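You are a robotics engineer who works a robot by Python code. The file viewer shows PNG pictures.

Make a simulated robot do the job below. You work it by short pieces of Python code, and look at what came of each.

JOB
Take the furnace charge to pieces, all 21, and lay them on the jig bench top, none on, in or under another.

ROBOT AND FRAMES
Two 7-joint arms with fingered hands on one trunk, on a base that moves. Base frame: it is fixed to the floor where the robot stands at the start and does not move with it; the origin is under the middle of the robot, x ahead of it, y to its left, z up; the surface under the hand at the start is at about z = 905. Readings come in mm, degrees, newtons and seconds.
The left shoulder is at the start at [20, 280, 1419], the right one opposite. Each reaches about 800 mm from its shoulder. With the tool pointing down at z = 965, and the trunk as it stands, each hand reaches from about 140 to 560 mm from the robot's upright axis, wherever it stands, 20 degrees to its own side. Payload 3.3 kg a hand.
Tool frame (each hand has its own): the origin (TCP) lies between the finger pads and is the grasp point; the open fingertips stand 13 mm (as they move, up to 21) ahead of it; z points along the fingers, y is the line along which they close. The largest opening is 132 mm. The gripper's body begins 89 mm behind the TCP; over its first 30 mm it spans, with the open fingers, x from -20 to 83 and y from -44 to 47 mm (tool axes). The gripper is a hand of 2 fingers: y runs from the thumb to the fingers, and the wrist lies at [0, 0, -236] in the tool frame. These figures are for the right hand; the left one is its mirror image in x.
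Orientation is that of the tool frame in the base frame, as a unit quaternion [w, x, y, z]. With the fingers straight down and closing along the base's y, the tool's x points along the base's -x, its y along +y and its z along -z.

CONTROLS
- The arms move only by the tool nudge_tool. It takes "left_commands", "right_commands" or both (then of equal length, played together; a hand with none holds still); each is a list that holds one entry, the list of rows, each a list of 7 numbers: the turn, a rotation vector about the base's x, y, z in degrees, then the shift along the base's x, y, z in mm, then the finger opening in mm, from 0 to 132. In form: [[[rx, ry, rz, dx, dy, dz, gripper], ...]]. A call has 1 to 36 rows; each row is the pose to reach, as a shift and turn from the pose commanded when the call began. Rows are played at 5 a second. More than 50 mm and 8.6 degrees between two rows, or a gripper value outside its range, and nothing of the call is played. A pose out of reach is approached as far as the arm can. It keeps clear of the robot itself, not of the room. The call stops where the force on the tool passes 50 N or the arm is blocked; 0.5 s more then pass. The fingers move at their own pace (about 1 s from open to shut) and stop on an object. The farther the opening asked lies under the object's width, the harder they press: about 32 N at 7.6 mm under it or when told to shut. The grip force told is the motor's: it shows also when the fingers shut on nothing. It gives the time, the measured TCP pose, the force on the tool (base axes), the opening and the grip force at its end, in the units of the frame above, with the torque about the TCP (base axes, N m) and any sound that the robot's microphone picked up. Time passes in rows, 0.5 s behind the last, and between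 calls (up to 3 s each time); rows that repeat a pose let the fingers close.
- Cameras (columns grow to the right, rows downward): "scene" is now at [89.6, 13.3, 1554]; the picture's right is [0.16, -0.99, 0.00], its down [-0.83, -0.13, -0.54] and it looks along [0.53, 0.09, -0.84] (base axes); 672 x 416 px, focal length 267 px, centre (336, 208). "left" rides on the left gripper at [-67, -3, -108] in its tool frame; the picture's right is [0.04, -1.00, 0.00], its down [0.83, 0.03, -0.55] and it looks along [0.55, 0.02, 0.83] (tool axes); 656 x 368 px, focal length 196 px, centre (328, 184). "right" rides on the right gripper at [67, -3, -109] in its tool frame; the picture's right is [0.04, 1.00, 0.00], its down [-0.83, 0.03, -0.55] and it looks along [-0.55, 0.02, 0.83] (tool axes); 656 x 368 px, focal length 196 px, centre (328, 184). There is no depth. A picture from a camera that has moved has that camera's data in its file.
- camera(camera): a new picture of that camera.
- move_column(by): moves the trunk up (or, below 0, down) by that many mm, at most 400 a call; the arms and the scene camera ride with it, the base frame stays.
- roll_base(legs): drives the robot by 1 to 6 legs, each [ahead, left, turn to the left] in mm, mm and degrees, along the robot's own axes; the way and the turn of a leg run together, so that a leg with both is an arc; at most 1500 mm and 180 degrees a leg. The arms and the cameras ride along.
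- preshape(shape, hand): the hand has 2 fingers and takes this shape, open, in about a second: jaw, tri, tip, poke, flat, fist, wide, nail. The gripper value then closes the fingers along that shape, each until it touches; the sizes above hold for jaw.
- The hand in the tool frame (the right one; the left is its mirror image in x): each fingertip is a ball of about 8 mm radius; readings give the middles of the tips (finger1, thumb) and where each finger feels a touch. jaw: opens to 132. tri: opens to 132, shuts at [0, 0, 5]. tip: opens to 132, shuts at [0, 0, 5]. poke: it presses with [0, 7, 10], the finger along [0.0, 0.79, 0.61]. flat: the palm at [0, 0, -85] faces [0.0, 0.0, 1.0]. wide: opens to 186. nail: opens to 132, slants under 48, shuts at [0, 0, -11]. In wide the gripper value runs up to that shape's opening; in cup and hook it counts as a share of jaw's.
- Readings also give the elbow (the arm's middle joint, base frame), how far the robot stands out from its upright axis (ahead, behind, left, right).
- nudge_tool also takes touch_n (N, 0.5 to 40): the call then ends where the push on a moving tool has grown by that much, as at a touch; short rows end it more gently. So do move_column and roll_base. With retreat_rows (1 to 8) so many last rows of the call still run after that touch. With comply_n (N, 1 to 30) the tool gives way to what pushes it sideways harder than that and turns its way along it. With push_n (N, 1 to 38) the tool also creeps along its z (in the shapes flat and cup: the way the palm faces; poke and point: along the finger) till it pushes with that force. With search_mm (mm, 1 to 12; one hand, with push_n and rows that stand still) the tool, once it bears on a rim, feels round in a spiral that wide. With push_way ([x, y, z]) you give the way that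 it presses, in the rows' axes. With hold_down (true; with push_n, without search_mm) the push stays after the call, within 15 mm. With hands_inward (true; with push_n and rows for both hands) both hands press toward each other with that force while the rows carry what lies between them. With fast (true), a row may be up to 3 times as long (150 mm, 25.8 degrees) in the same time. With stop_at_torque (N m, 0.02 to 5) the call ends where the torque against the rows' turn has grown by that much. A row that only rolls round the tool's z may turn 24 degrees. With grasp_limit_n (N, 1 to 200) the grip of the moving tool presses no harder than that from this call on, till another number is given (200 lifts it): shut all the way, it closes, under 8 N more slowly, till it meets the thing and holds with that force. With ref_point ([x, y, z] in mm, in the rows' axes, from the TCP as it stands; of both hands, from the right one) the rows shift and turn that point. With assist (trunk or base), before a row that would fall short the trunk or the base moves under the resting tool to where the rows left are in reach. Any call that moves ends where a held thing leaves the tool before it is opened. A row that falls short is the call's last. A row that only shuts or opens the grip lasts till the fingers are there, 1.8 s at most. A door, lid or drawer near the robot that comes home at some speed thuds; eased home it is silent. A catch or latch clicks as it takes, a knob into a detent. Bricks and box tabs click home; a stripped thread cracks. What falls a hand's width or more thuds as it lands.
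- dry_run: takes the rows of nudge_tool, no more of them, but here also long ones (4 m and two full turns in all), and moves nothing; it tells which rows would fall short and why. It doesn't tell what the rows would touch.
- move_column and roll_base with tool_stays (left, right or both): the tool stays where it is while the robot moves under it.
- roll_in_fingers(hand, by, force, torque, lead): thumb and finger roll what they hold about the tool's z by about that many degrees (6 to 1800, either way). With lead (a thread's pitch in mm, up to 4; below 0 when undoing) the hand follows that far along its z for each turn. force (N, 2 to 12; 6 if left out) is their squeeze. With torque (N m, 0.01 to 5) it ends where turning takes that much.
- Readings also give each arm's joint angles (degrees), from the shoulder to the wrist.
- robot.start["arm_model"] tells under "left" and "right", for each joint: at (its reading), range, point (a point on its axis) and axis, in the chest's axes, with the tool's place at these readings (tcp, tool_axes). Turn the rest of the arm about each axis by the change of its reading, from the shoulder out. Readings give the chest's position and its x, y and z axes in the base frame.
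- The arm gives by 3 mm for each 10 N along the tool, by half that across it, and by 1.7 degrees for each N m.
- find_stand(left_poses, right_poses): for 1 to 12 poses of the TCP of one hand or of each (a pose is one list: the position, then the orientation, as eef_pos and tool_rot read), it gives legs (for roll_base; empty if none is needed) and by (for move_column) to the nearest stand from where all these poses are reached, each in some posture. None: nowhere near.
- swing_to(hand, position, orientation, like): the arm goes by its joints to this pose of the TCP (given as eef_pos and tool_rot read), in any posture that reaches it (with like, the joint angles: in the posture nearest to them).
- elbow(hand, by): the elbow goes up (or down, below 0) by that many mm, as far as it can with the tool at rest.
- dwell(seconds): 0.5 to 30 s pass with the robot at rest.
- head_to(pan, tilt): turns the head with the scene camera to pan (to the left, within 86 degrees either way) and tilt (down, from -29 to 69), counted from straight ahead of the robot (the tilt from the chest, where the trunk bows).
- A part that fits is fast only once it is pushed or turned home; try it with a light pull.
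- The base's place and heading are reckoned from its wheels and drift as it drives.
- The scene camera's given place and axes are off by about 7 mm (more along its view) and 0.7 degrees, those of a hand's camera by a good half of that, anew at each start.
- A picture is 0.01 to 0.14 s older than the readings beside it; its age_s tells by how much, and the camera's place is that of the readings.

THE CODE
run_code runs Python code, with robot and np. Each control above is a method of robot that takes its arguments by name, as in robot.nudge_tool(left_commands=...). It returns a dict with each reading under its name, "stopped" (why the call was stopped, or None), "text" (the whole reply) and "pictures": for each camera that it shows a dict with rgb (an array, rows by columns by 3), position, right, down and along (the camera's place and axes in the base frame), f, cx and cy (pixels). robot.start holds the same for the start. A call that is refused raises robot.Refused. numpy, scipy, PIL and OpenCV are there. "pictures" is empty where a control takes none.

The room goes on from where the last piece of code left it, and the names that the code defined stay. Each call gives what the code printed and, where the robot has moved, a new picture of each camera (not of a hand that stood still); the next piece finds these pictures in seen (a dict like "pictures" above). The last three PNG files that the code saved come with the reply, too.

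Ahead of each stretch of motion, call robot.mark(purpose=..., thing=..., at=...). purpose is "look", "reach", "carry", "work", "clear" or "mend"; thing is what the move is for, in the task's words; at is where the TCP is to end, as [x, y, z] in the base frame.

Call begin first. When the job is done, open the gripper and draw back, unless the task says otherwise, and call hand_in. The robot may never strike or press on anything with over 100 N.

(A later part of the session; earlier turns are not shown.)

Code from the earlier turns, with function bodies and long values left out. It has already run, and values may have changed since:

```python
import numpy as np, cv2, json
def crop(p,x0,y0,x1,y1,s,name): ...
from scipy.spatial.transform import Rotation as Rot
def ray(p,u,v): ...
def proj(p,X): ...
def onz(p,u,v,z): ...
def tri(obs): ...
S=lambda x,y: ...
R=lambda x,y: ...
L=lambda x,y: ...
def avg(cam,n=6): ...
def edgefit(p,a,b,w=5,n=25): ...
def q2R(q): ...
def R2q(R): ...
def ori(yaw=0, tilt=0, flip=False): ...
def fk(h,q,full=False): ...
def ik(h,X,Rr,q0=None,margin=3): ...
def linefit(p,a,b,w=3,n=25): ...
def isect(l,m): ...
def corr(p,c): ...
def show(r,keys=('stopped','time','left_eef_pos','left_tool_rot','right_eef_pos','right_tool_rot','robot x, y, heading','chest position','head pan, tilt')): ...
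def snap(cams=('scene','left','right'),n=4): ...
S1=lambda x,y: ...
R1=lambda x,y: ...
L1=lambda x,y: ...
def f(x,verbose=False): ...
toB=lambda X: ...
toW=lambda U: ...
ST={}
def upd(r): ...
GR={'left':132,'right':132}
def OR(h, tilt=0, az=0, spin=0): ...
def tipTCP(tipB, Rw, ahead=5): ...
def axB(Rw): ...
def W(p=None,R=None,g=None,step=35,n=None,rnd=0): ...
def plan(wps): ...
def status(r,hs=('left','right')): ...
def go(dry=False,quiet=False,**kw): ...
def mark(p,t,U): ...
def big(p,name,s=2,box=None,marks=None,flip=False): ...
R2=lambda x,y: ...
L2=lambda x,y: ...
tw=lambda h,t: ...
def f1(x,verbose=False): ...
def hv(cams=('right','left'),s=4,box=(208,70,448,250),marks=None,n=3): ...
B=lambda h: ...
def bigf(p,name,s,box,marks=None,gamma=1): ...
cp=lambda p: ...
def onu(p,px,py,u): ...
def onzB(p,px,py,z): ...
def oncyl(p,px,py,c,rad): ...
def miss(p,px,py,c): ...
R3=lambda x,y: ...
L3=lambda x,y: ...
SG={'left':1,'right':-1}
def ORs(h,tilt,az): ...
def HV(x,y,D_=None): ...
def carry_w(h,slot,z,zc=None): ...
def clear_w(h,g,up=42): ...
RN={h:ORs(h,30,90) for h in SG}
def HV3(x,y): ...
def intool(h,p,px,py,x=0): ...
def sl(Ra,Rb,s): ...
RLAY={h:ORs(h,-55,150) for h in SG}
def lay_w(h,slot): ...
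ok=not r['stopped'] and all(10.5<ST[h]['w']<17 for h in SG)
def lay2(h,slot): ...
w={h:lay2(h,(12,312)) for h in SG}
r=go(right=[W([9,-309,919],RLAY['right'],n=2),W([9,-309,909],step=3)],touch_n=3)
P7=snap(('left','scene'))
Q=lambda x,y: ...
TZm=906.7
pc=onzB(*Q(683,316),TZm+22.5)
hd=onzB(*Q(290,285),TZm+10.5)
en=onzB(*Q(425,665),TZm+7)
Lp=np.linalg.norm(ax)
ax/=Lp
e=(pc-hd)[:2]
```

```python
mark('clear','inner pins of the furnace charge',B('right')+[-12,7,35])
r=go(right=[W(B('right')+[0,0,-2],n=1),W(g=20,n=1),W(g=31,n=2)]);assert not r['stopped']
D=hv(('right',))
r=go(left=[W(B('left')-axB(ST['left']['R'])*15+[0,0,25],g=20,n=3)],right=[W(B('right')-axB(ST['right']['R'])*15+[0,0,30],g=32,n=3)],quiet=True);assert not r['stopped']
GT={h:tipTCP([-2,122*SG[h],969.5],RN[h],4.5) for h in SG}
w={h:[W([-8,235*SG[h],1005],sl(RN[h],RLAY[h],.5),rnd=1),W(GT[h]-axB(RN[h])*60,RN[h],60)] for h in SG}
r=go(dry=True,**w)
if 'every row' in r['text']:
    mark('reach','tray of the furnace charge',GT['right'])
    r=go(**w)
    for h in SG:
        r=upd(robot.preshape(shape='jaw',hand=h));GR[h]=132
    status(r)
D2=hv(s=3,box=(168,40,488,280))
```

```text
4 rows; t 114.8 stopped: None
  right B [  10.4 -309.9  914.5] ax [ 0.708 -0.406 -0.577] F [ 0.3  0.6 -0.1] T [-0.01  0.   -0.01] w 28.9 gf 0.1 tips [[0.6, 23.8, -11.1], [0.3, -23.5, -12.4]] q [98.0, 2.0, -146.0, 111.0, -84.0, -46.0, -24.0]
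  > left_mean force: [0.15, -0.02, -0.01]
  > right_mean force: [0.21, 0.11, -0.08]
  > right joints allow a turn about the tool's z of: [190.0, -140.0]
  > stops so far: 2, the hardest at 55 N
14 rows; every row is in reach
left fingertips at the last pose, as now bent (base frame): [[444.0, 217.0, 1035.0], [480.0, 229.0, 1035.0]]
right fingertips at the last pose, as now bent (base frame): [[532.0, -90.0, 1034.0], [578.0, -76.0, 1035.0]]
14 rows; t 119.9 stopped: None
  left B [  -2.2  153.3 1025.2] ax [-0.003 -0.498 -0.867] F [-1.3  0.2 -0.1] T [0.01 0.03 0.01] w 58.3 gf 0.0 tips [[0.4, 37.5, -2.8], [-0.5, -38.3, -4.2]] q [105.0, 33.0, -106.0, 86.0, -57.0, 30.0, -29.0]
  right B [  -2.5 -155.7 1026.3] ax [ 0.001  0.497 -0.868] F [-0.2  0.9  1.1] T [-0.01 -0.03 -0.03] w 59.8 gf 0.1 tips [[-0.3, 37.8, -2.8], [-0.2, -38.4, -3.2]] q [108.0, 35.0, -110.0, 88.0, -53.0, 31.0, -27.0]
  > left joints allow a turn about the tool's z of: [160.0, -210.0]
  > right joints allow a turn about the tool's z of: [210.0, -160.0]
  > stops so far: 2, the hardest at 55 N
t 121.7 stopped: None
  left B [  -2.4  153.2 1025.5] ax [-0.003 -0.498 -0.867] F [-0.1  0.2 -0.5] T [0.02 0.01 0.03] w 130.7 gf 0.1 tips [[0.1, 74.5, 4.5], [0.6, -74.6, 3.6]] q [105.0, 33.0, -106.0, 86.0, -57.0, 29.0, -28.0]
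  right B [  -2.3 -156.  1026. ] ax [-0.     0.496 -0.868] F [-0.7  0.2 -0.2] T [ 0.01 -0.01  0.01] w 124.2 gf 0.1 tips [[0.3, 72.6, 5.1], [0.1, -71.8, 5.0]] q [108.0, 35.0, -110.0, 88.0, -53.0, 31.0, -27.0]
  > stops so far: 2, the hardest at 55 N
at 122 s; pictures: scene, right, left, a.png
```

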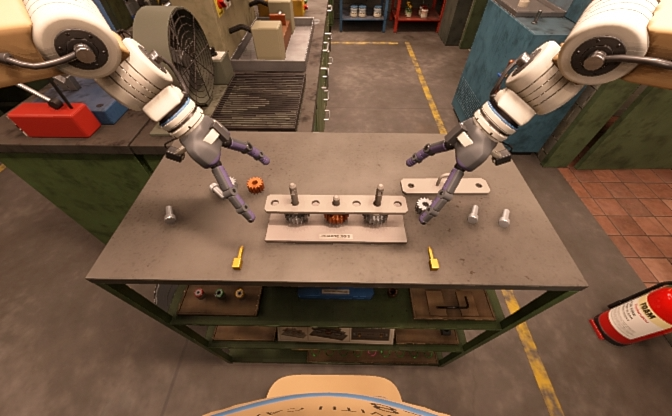

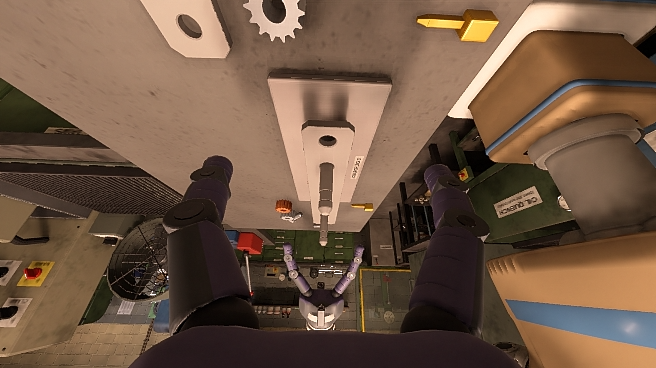

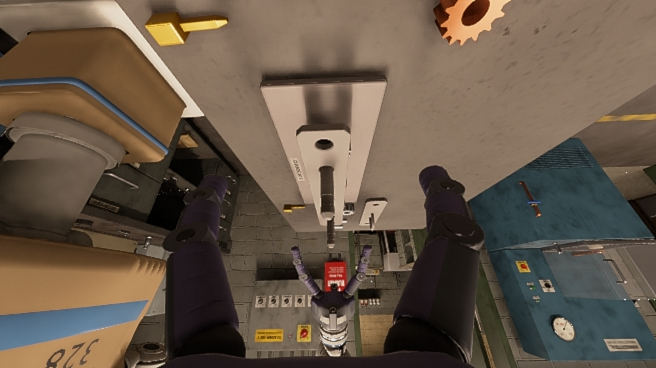

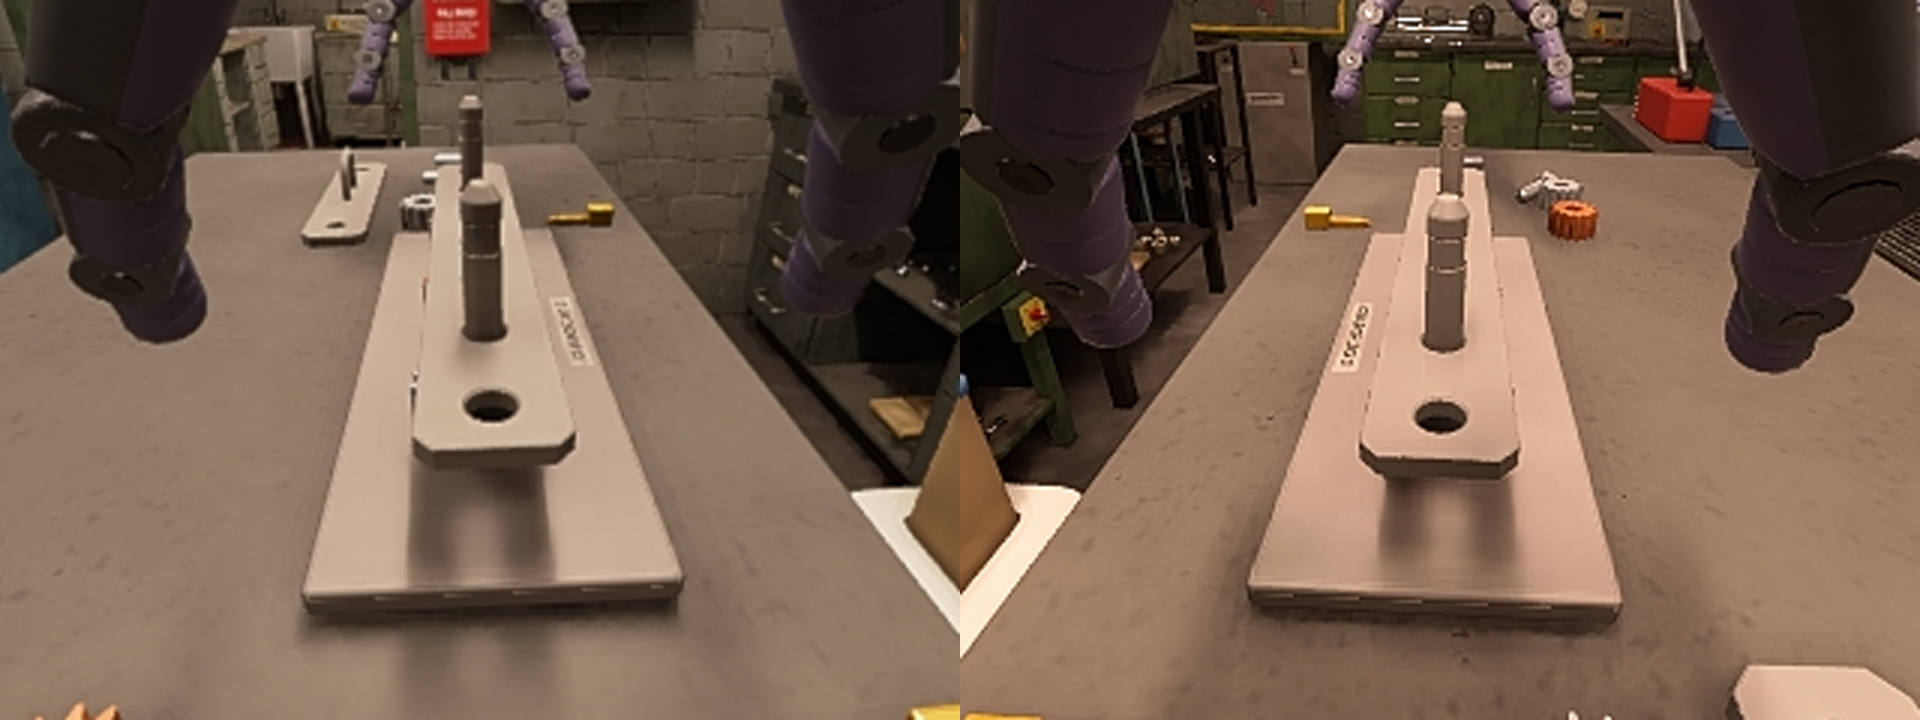

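```python
GT={h:tipTCP([-1.8,123*SG[h],968.7],RN[h],4.5) for h in SG}
mark('reach','tray of the furnace charge',GT['right'])
r=go(**{h:[W(GT[h]-axB(RN[h])*25,RN[h],62,n=3),W(GT[h],g=58,step=10),W(n=1)] for h in SG});assert not r['stopped']
r=go(**{h:[W(GT[h],RN[h],50),W(g=0),W(n=2)] for h in SG},grasp_limit_n=16)
D=hv()
```

```text
7 rows; t 123.8 stopped: None
  left B [-7.000e-01  1.272e+02  9.730e+02] ax [-0.001 -0.497 -0.868] F [-0.5 -0.3 -0.3] T [-0.02  0.04 -0.01] w 55.0 gf 0.0 tips [[0.0, 32.1, 6.1], [-0.3, -37.6, 5.0]] q [98.0, 30.0, -106.0, 84.0, -52.0, 24.0, -28.0]
  right B [-7.000e-01 -1.239e+02  9.703e+02] ax [-0.002  0.501 -0.865] F [-0.1 -0.1  0.2] T [ 0.   -0.02 -0.01] w 55.8 gf 0.1 tips [[0.2, 33.4, 4.7], [0.8, -39.1, 5.3]] q [100.0, 30.0, -110.0, 85.0, -48.0, 25.0, -27.0]
  > left joints allow a turn about the tool's z of: [160.0, -210.0]
  > right joints allow a turn about the tool's z of: [210.0, -160.0]
  > stops so far: 2, the hardest at 55 N
4 rows; t 126.0 stopped: stopped in row 4 (left hand): the held thing left the tool; the commanded pose is now the measured one
  left B [  6.6 123.9 983.1] ax [ 0.027 -0.51  -0.86 ] F [ 3.7  3.6 11.7] T [-0.06 -0.32  0.15] w 13.7 gf 16.4 tips [[-0.5, -2.3, -3.7], [0.5, -12.9, 2.8]] q [101.0, 30.0, -108.0, 86.0, -49.0, 24.0, -26.0]
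  right B [   6.2 -126.1  982.7] ax [ 0.021  0.502 -0.864] F [ 6.6 -1.   2.5] T [-0.03 -0.06 -0.04] w 13.9 gf 16.0 tips [[0.1, -2.1, -3.2], [0.3, -12.9, 2.0]] q [103.0, 31.0, -111.0, 87.0, -47.0, 25.0, -25.0]
  > left_mean force: [0.86, 5.78, 15.29]
  > right_mean force: [2.74, -5.28, 15.66]
  > left joints allow a turn about the tool's z of: [160.0, -210.0]
  > right joints allow a turn about the tool's z of: [210.0, -160.0]
  > stops so far: 2, the hardest at 55 N
  > stopped in row 4 (left hand): the held thing left the tool; the commanded pose is now the measured one
at 129 s; pictures: scene, right, left, a.png
```

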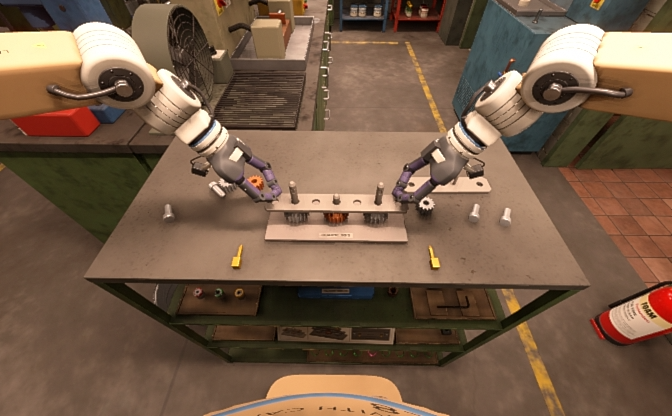

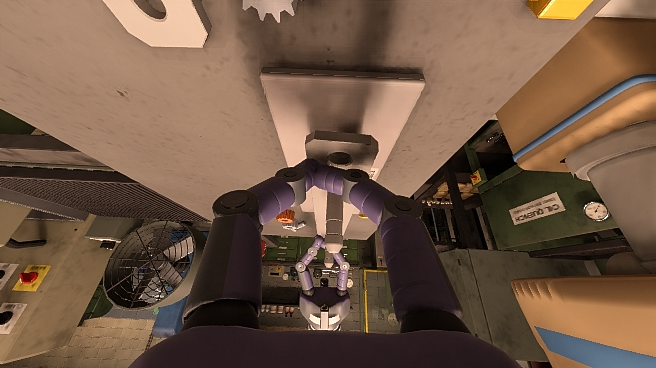

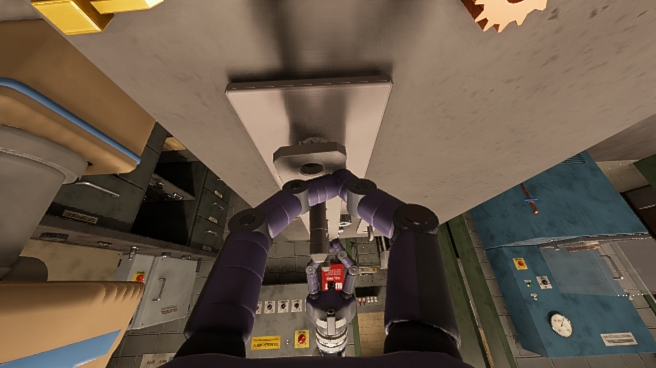

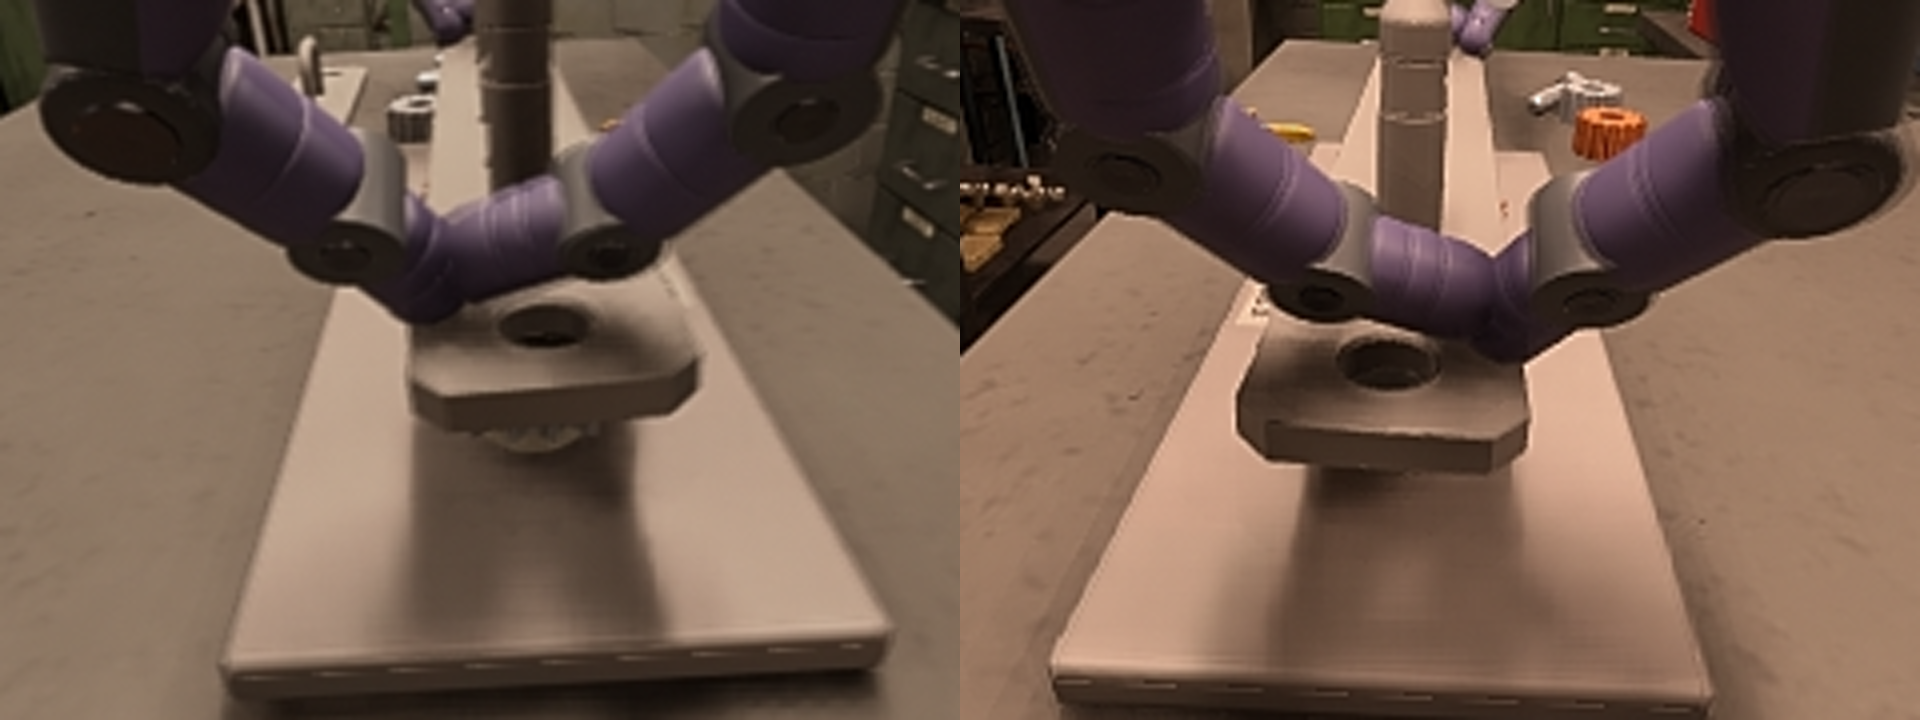

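```python
GT={h:tipTCP([-2,123*SG[h],966.5],RN[h],4.5) for h in SG}
mark('mend','tray of the furnace charge',GT['right'])
r=go(**{h:[W([2,125*SG[h],990],RN[h],25,n=2),W([-2,125*SG[h],990],g=60,n=3),W(n=2),W(GT[h],g=56,step=7),W(n=2)] for h in SG})
D=hv()
```

```text
12 rows; t 132.4 stopped: None
  left B [ -6.4 125.7 966.8] ax [-0.011 -0.496 -0.868] F [ 0.3  0.  -0.6] T [-0.01 -0.01  0.  ] w 56.5 gf 0.0 tips [[1.0, 37.2, 5.6], [0.7, -36.4, 5.4]] q [100.0, 30.0, -109.0, 86.0, -50.0, 24.0, -27.0]
  right B [  -5.5 -123.8  968.9] ax [-0.004  0.505 -0.863] F [ 0.   0.7 -0.4] T [-0.02 -0.    0.  ] w 56.0 gf 0.0 tips [[0.0, 35.6, 4.8], [0.7, -37.2, 5.3]] q [101.0, 31.0, -112.0, 87.0, -47.0, 25.0, -26.0]
  > left_mean force: [0.4, 0.25, -0.11]
  > right_mean force: [0.22, 0.07, -0.05]
  > left joints allow a turn about the tool's z of: [160.0, -210.0]
  > right joints allow a turn about the tool's z of: [210.0, -160.0]
  > stops so far: 2, the hardest at 55 N
at 132 s; pictures: scene, right, left, a.png
```

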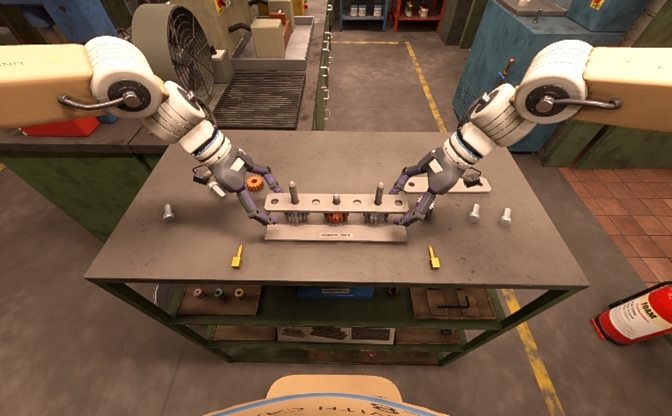

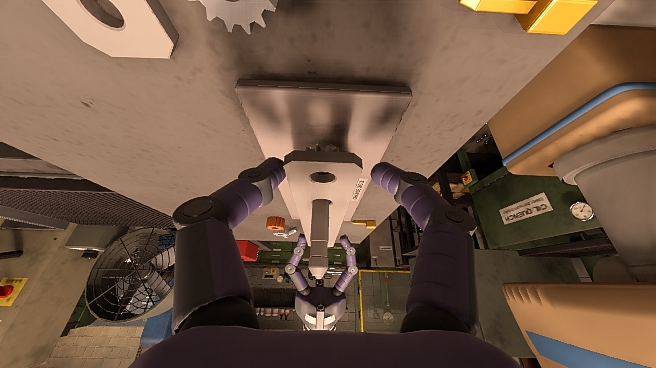

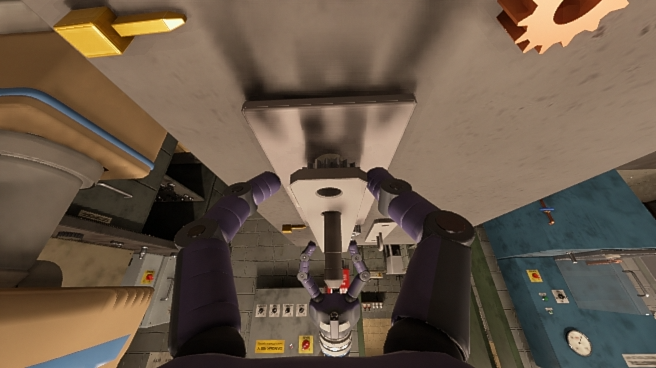

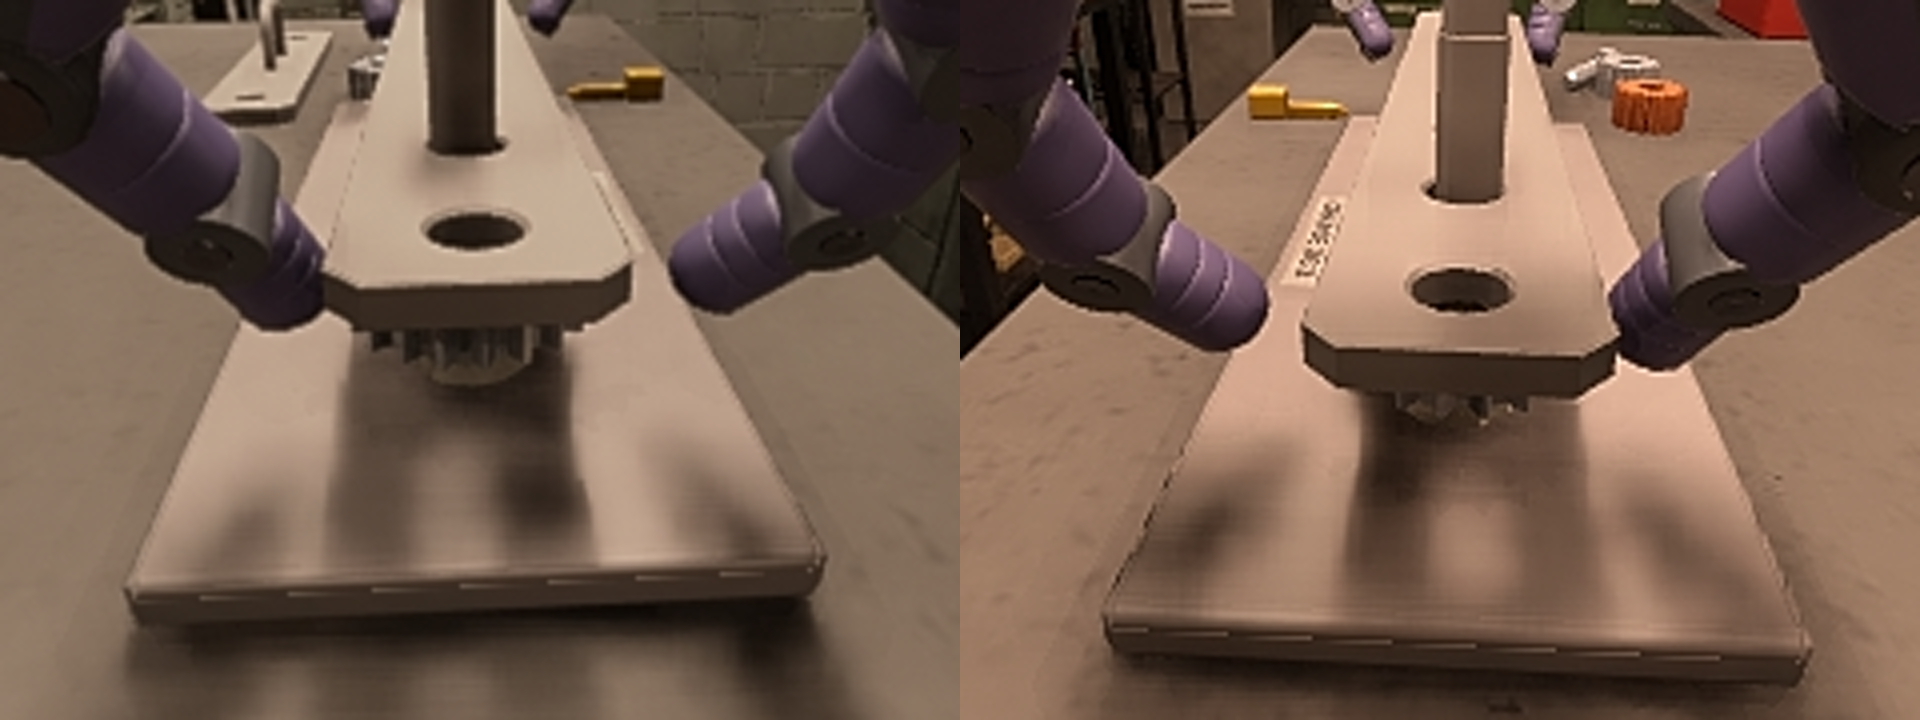

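```python
GT={h:tipTCP([-2.1,123*SG[h],966.0],RN[h],4.5) for h in SG}
mark('reach','tray of the furnace charge',GT['right'])
r=go(**{h:[W(GT[h],RN[h],52,n=1),W(g=48),W(g=44),W(g=40),W(n=2)] for h in SG})
D=hv()
```

```text
6 rows; t 134.7 stopped: None
  left B [ -1.1 127.2 973.1] ax [ 0.001 -0.497 -0.868] F [0.4 3.3 5. ] T [-0.02  0.04 -0.06] w 40.4 gf 3.2 tips [[0.8, 25.6, 3.6], [0.4, -27.4, 4.2]] q [100.0, 29.0, -109.0, 85.0, -50.0, 25.0, -27.0]
  right B [  -2.9 -129.3  973.5] ax [-0.001  0.498 -0.867] F [ 1.  -4.4  5. ] T [0.03 0.02 0.04] w 41.6 gf 6.7 tips [[-0.2, 27.5, 4.0], [-1.0, -29.5, 3.8]] q [102.0, 30.0, -112.0, 86.0, -47.0, 26.0, -26.0]
  > left_mean force: [-1.49, 5.1, 6.53]
  > right_mean force: [2.22, -3.61, 4.95]
  > left joints allow a turn about the tool's z of: [160.0, -210.0]
  > right joints allow a turn about the tool's z of: [210.0, -160.0]
  > stops so far: 2, the hardest at 55 N
at 135 s; pictures: scene, right, left, a.png
```

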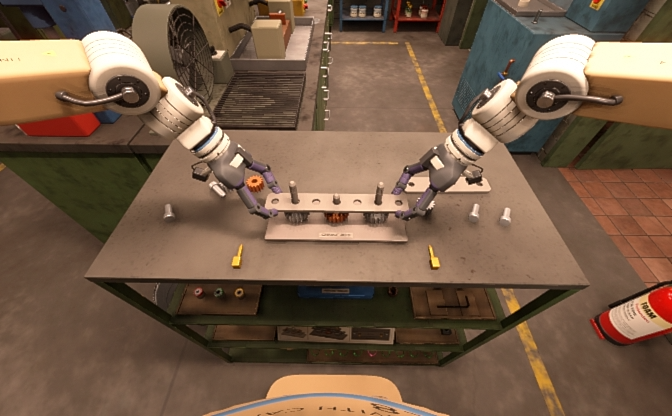

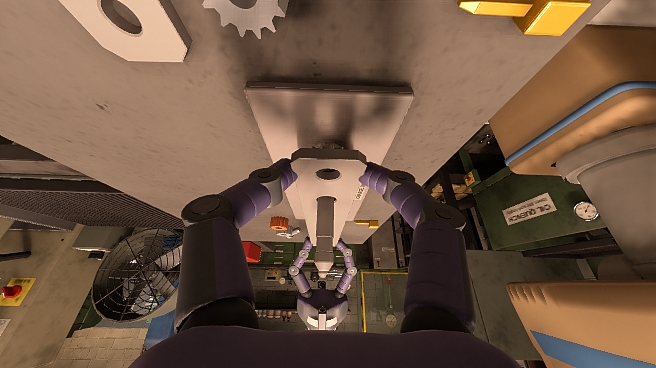

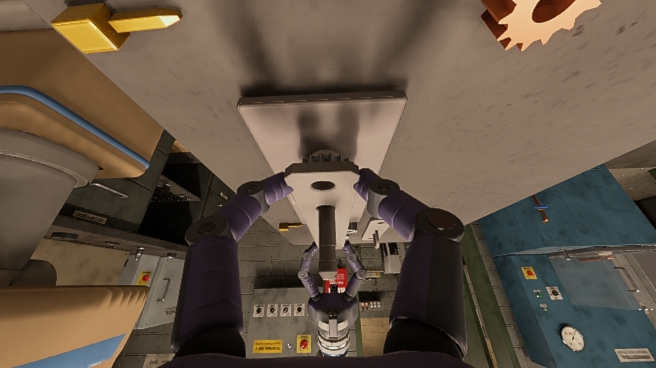

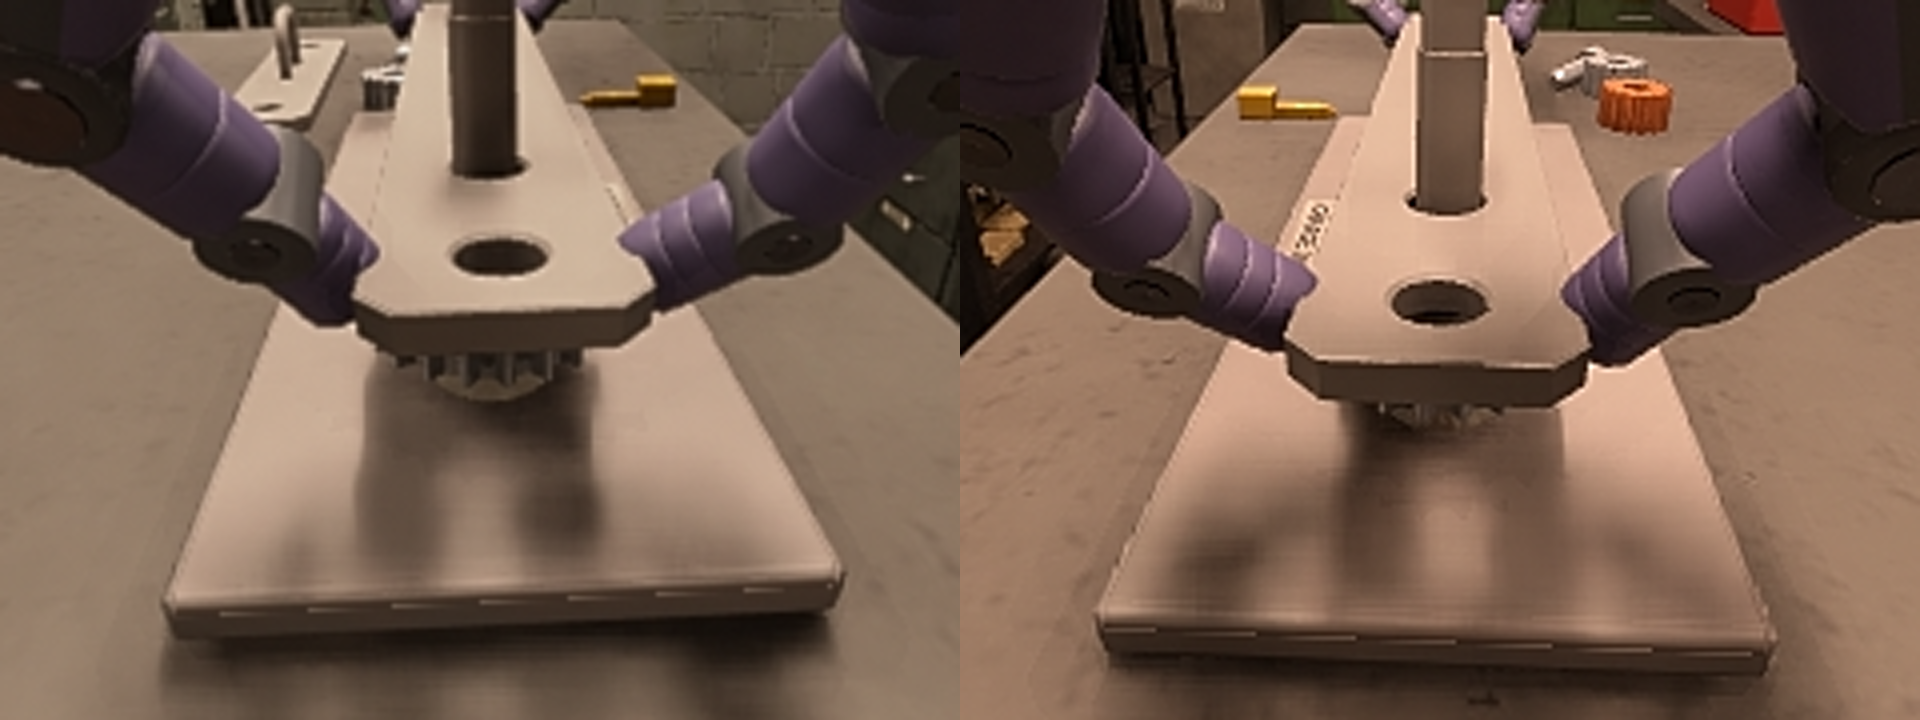

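```python
def go(dry=False,quiet=False,**kw):
    wps={h:kw.pop(h) for h in('left','right') if h in kw}
    c=plan(wps);n=len(next(iter(c.values()))[0])
    if dry:
        r=robot.dry_run(**c);print(n,'rows;',r['text'].split('\nleft fingertips')[0].split('\nright fingertips')[0]);return r
    tgt={h:(ST[h]['p'].copy(),ST[h]['R']) for h in SG}
    for h in wps:
        l=np.array(c[h+'_commands'][0][-1]);tgt[h]=(ST[h]['p']+l[3:6],Rot.from_rotvec(np.radians(l[:3]))*ST[h]['R']);GR[h]=l[6]
    r=upd(robot.nudge_tool(**c,**kw))
    if not r['stopped'] and 'push_n' not in kw and 'short' not in r['text']:
        for h in SG:  # follow the commanded pose; readings are noisy and give way under load
            a=0.4 if np.linalg.norm(r[h+'_wrist_force'])<2.5 and h in wps else 0
            ST[h]['p']=tgt[h][0]+a*(ST[h]['p']-tgt[h][0]);ST[h]['R']=sl(tgt[h][1],ST[h]['R'],a)
    if not quiet: print(n,'rows',end='; ');status(r,list(wps))
    return r
for h in SG: ST[h]['p']=toW(GT[h]);ST[h]['R']=RN[h]
GT={h:tipTCP([-2.1,123*SG[h],960.8],RN[h],4.5) for h in SG}
mark('mend','tray of the furnace charge',GT['right'])
r=go(**{h:[W(g=52,n=1),W(n=1),W(GT[h],n=2),W(n=1),W(g=48),W(g=44.5),W(g=41),W(g=37.5),W(n=2)] for h in SG})
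D=hv()
```

```text
11 rows; t 138.5 stopped: None
  left B [ -1.1 124.8 964.2] ax [ 0.004 -0.496 -0.868] F [ 2.2  1.3 -0.2] T [-0.01 -0.01  0.  ] w 31.6 gf 0.9 tips [[0.2, 23.2, 4.8], [0.0, -25.9, 4.4]] q [99.0, 29.0, -109.0, 85.0, -49.0, 24.0, -27.0]
  right B [  -2.7 -126.6  964.2] ax [-0.001  0.498 -0.867] F [ 3.1 -0.5 -0.2] T [-0.01 -0.03 -0.05] w 31.3 gf 1.4 tips [[0.4, 20.2, 4.2], [0.0, -26.7, 5.2]] q [101.0, 30.0, -112.0, 87.0, -47.0, 24.0, -26.0]
  > left_mean force: [0.85, 0.73, -0.1]
  > left_touch: [[3.4, 22.4, -4.1], [0.9, -22.9, 1.9]]
  > right_mean force: [1.85, 0.3, -0.07]
  > right_touch: [[-2.9, 22.3, -6.6], [-1.1, -23.8, 0.1]]
  > left joints allow a turn about the tool's z of: [160.0, -210.0]
  > right joints allow a turn about the tool's z of: [210.0, -160.0]
  > stops so far: 2, the hardest at 55 N
at 138 s; pictures: scene, right, left, a.png
```

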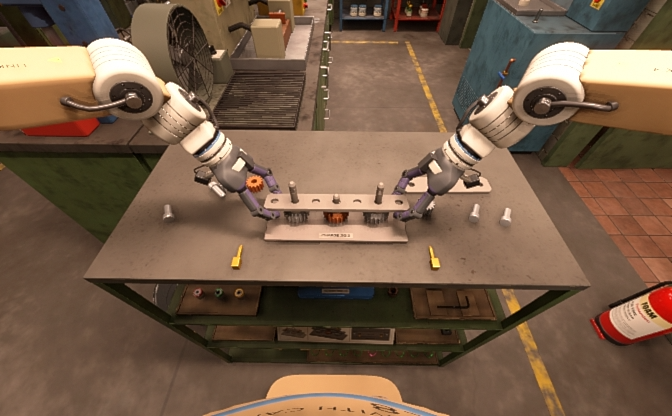

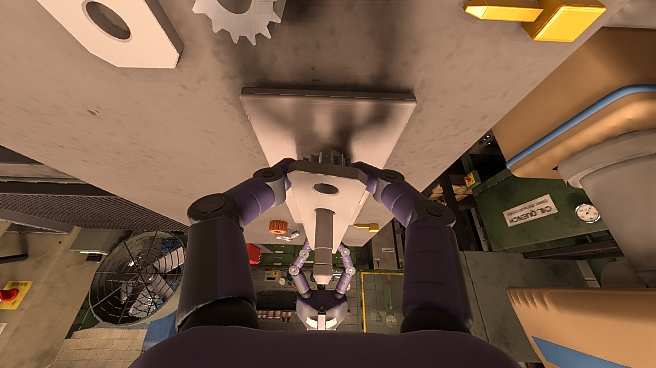

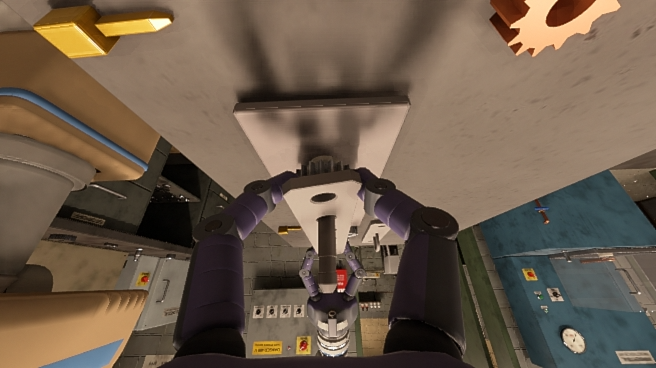

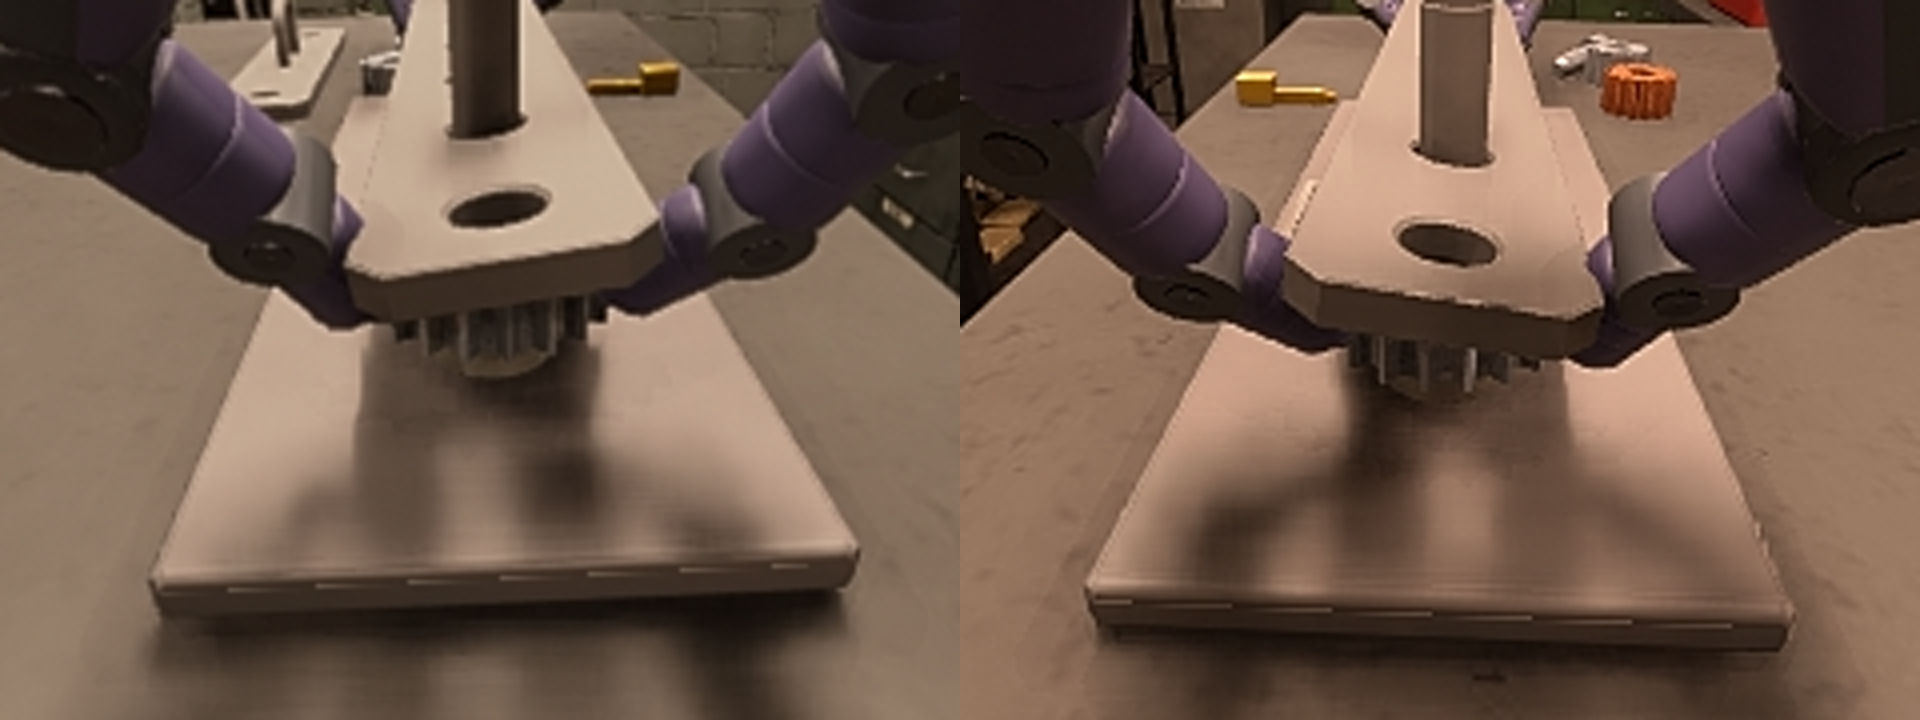

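```python
sv={h:dict(ST[h]) for h in SG}
r=robot.dwell(seconds=0.5);status(r)
D=hv()
```

```text
t 139.0 stopped: None
  left B [ -1.4 124.6 963.7] ax [ 0.003 -0.496 -0.868] F [-0.1 -1.1  0.1] T [ 0.01 -0.04  0.01] w 33.4 gf 0.9 tips [[0.1, 23.2, 4.4], [0.0, -25.9, 4.4]] q [99.0, 29.0, -109.0, 85.0, -49.0, 24.0, -27.0]
  right B [  -3.1 -126.4  964.3] ax [-0.002  0.499 -0.867] F [ 0.4 -0.7  0.1] T [-0.03  0.01  0.02] w 33.9 gf 0.9 tips [[-0.1, 23.1, 5.1], [0.0, -26.7, 5.2]] q [101.0, 30.0, -112.0, 87.0, -47.0, 25.0, -26.0]
  > left_mean force: [0.89, 0.0, 0.13]
  > left_touch: [[2.1, 23.3, -2.2], [1.0, -23.0, -0.6]]
  > right_mean force: [1.53, 0.0, 0.21]
  > right_touch: [[-2.3, 22.6, -1.3], [-0.5, -24.3, 1.1]]
  > stops so far: 2, the hardest at 55 N
at 139 s; pictures: scene, a.png
```

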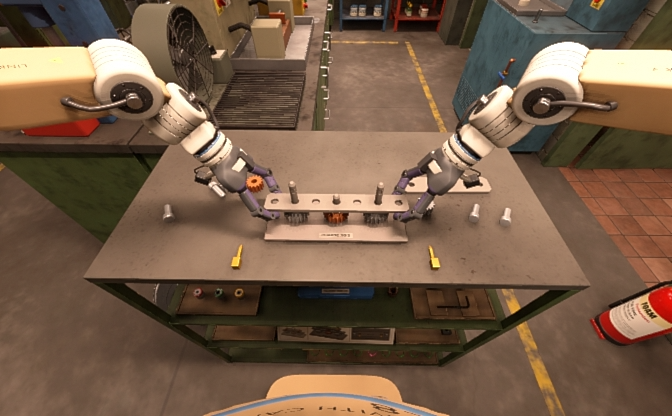

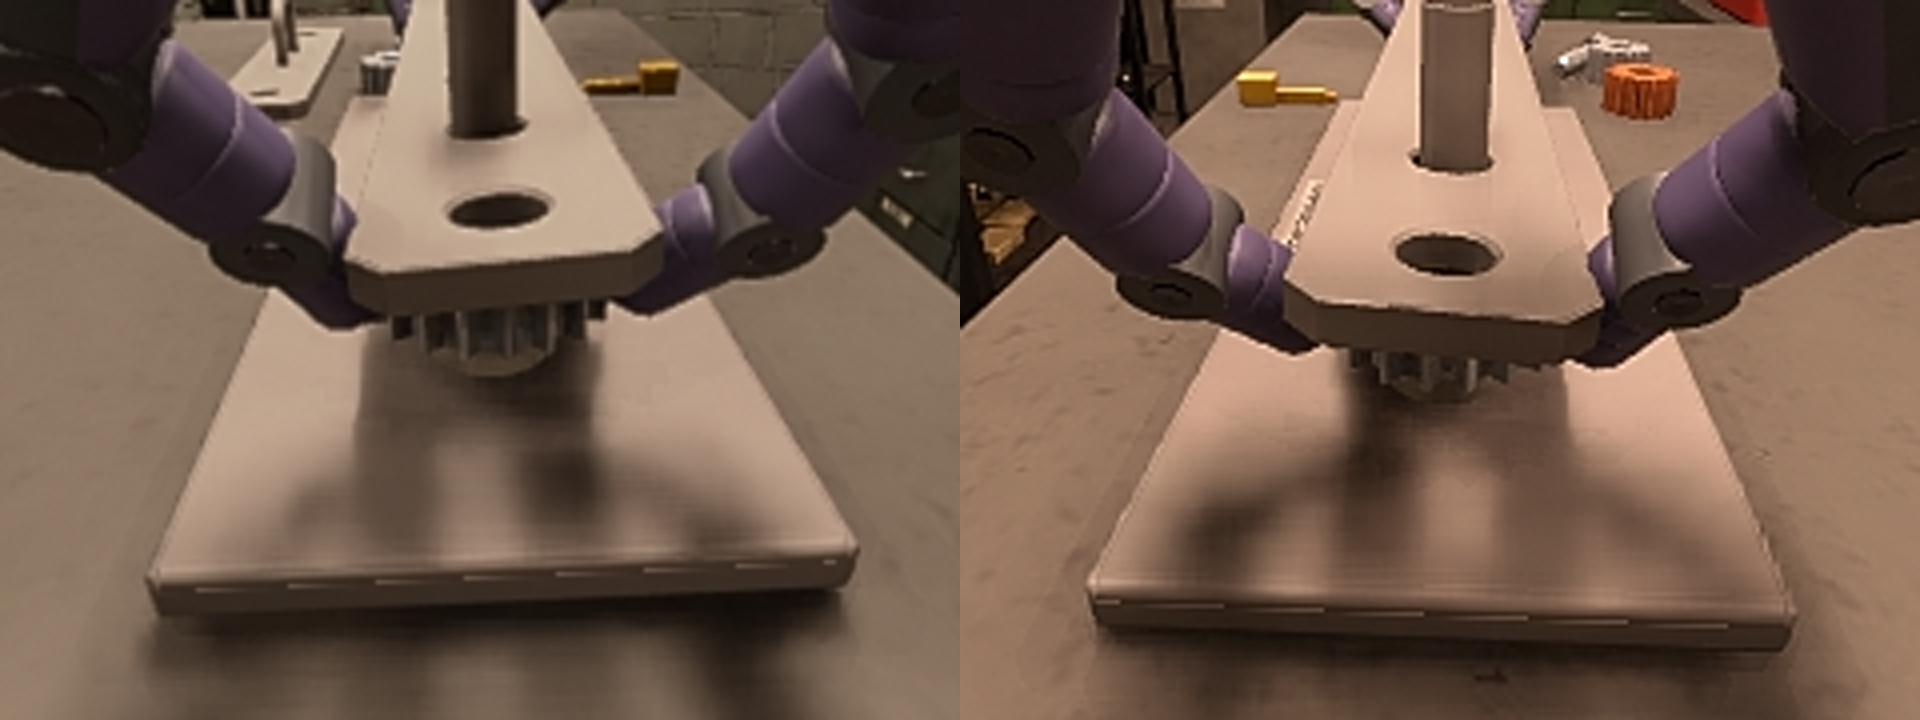

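```python
mark('carry','tray of the furnace charge',B('right')+[0,0,75])
r=go(**{h:[W(B(h)+[0,0,3],g=33,n=1),W(B(h)+[0,0,16],step=5)] for h in SG},touch_n=14)
D=hv()
```

```text
4 rows; t 140.3 stopped: None
  left B [ -1.9 125.7 984.2] ax [ 0.005 -0.499 -0.867] F [ 0.6 -0.4  2.1] T [ 0.1  -0.01 -0.03] w 34.8 gf 7.5 tips [[0.1, 23.2, 4.4], [-0.5, -25.0, 4.7]] q [101.0, 30.0, -108.0, 85.0, -51.0, 25.0, -26.0]
  right B [  -4.2 -125.5  984.7] ax [ 0.003  0.498 -0.867] F [0.7 0.5 2.1] T [-0.2   0.07  0.02] w 33.3 gf 7.4 tips [[-0.1, 23.1, 5.1], [0.7, -25.6, 2.9]] q [103.0, 31.0, -111.0, 87.0, -48.0, 26.0, -25.0]
  > left joints allow a turn about the tool's z of: [160.0, -210.0]
  > right joints allow a turn about the tool's z of: [210.0, -160.0]
  > stops so far: 2, the hardest at 55 N
at 141 s; pictures: scene, right, left, a.png
```

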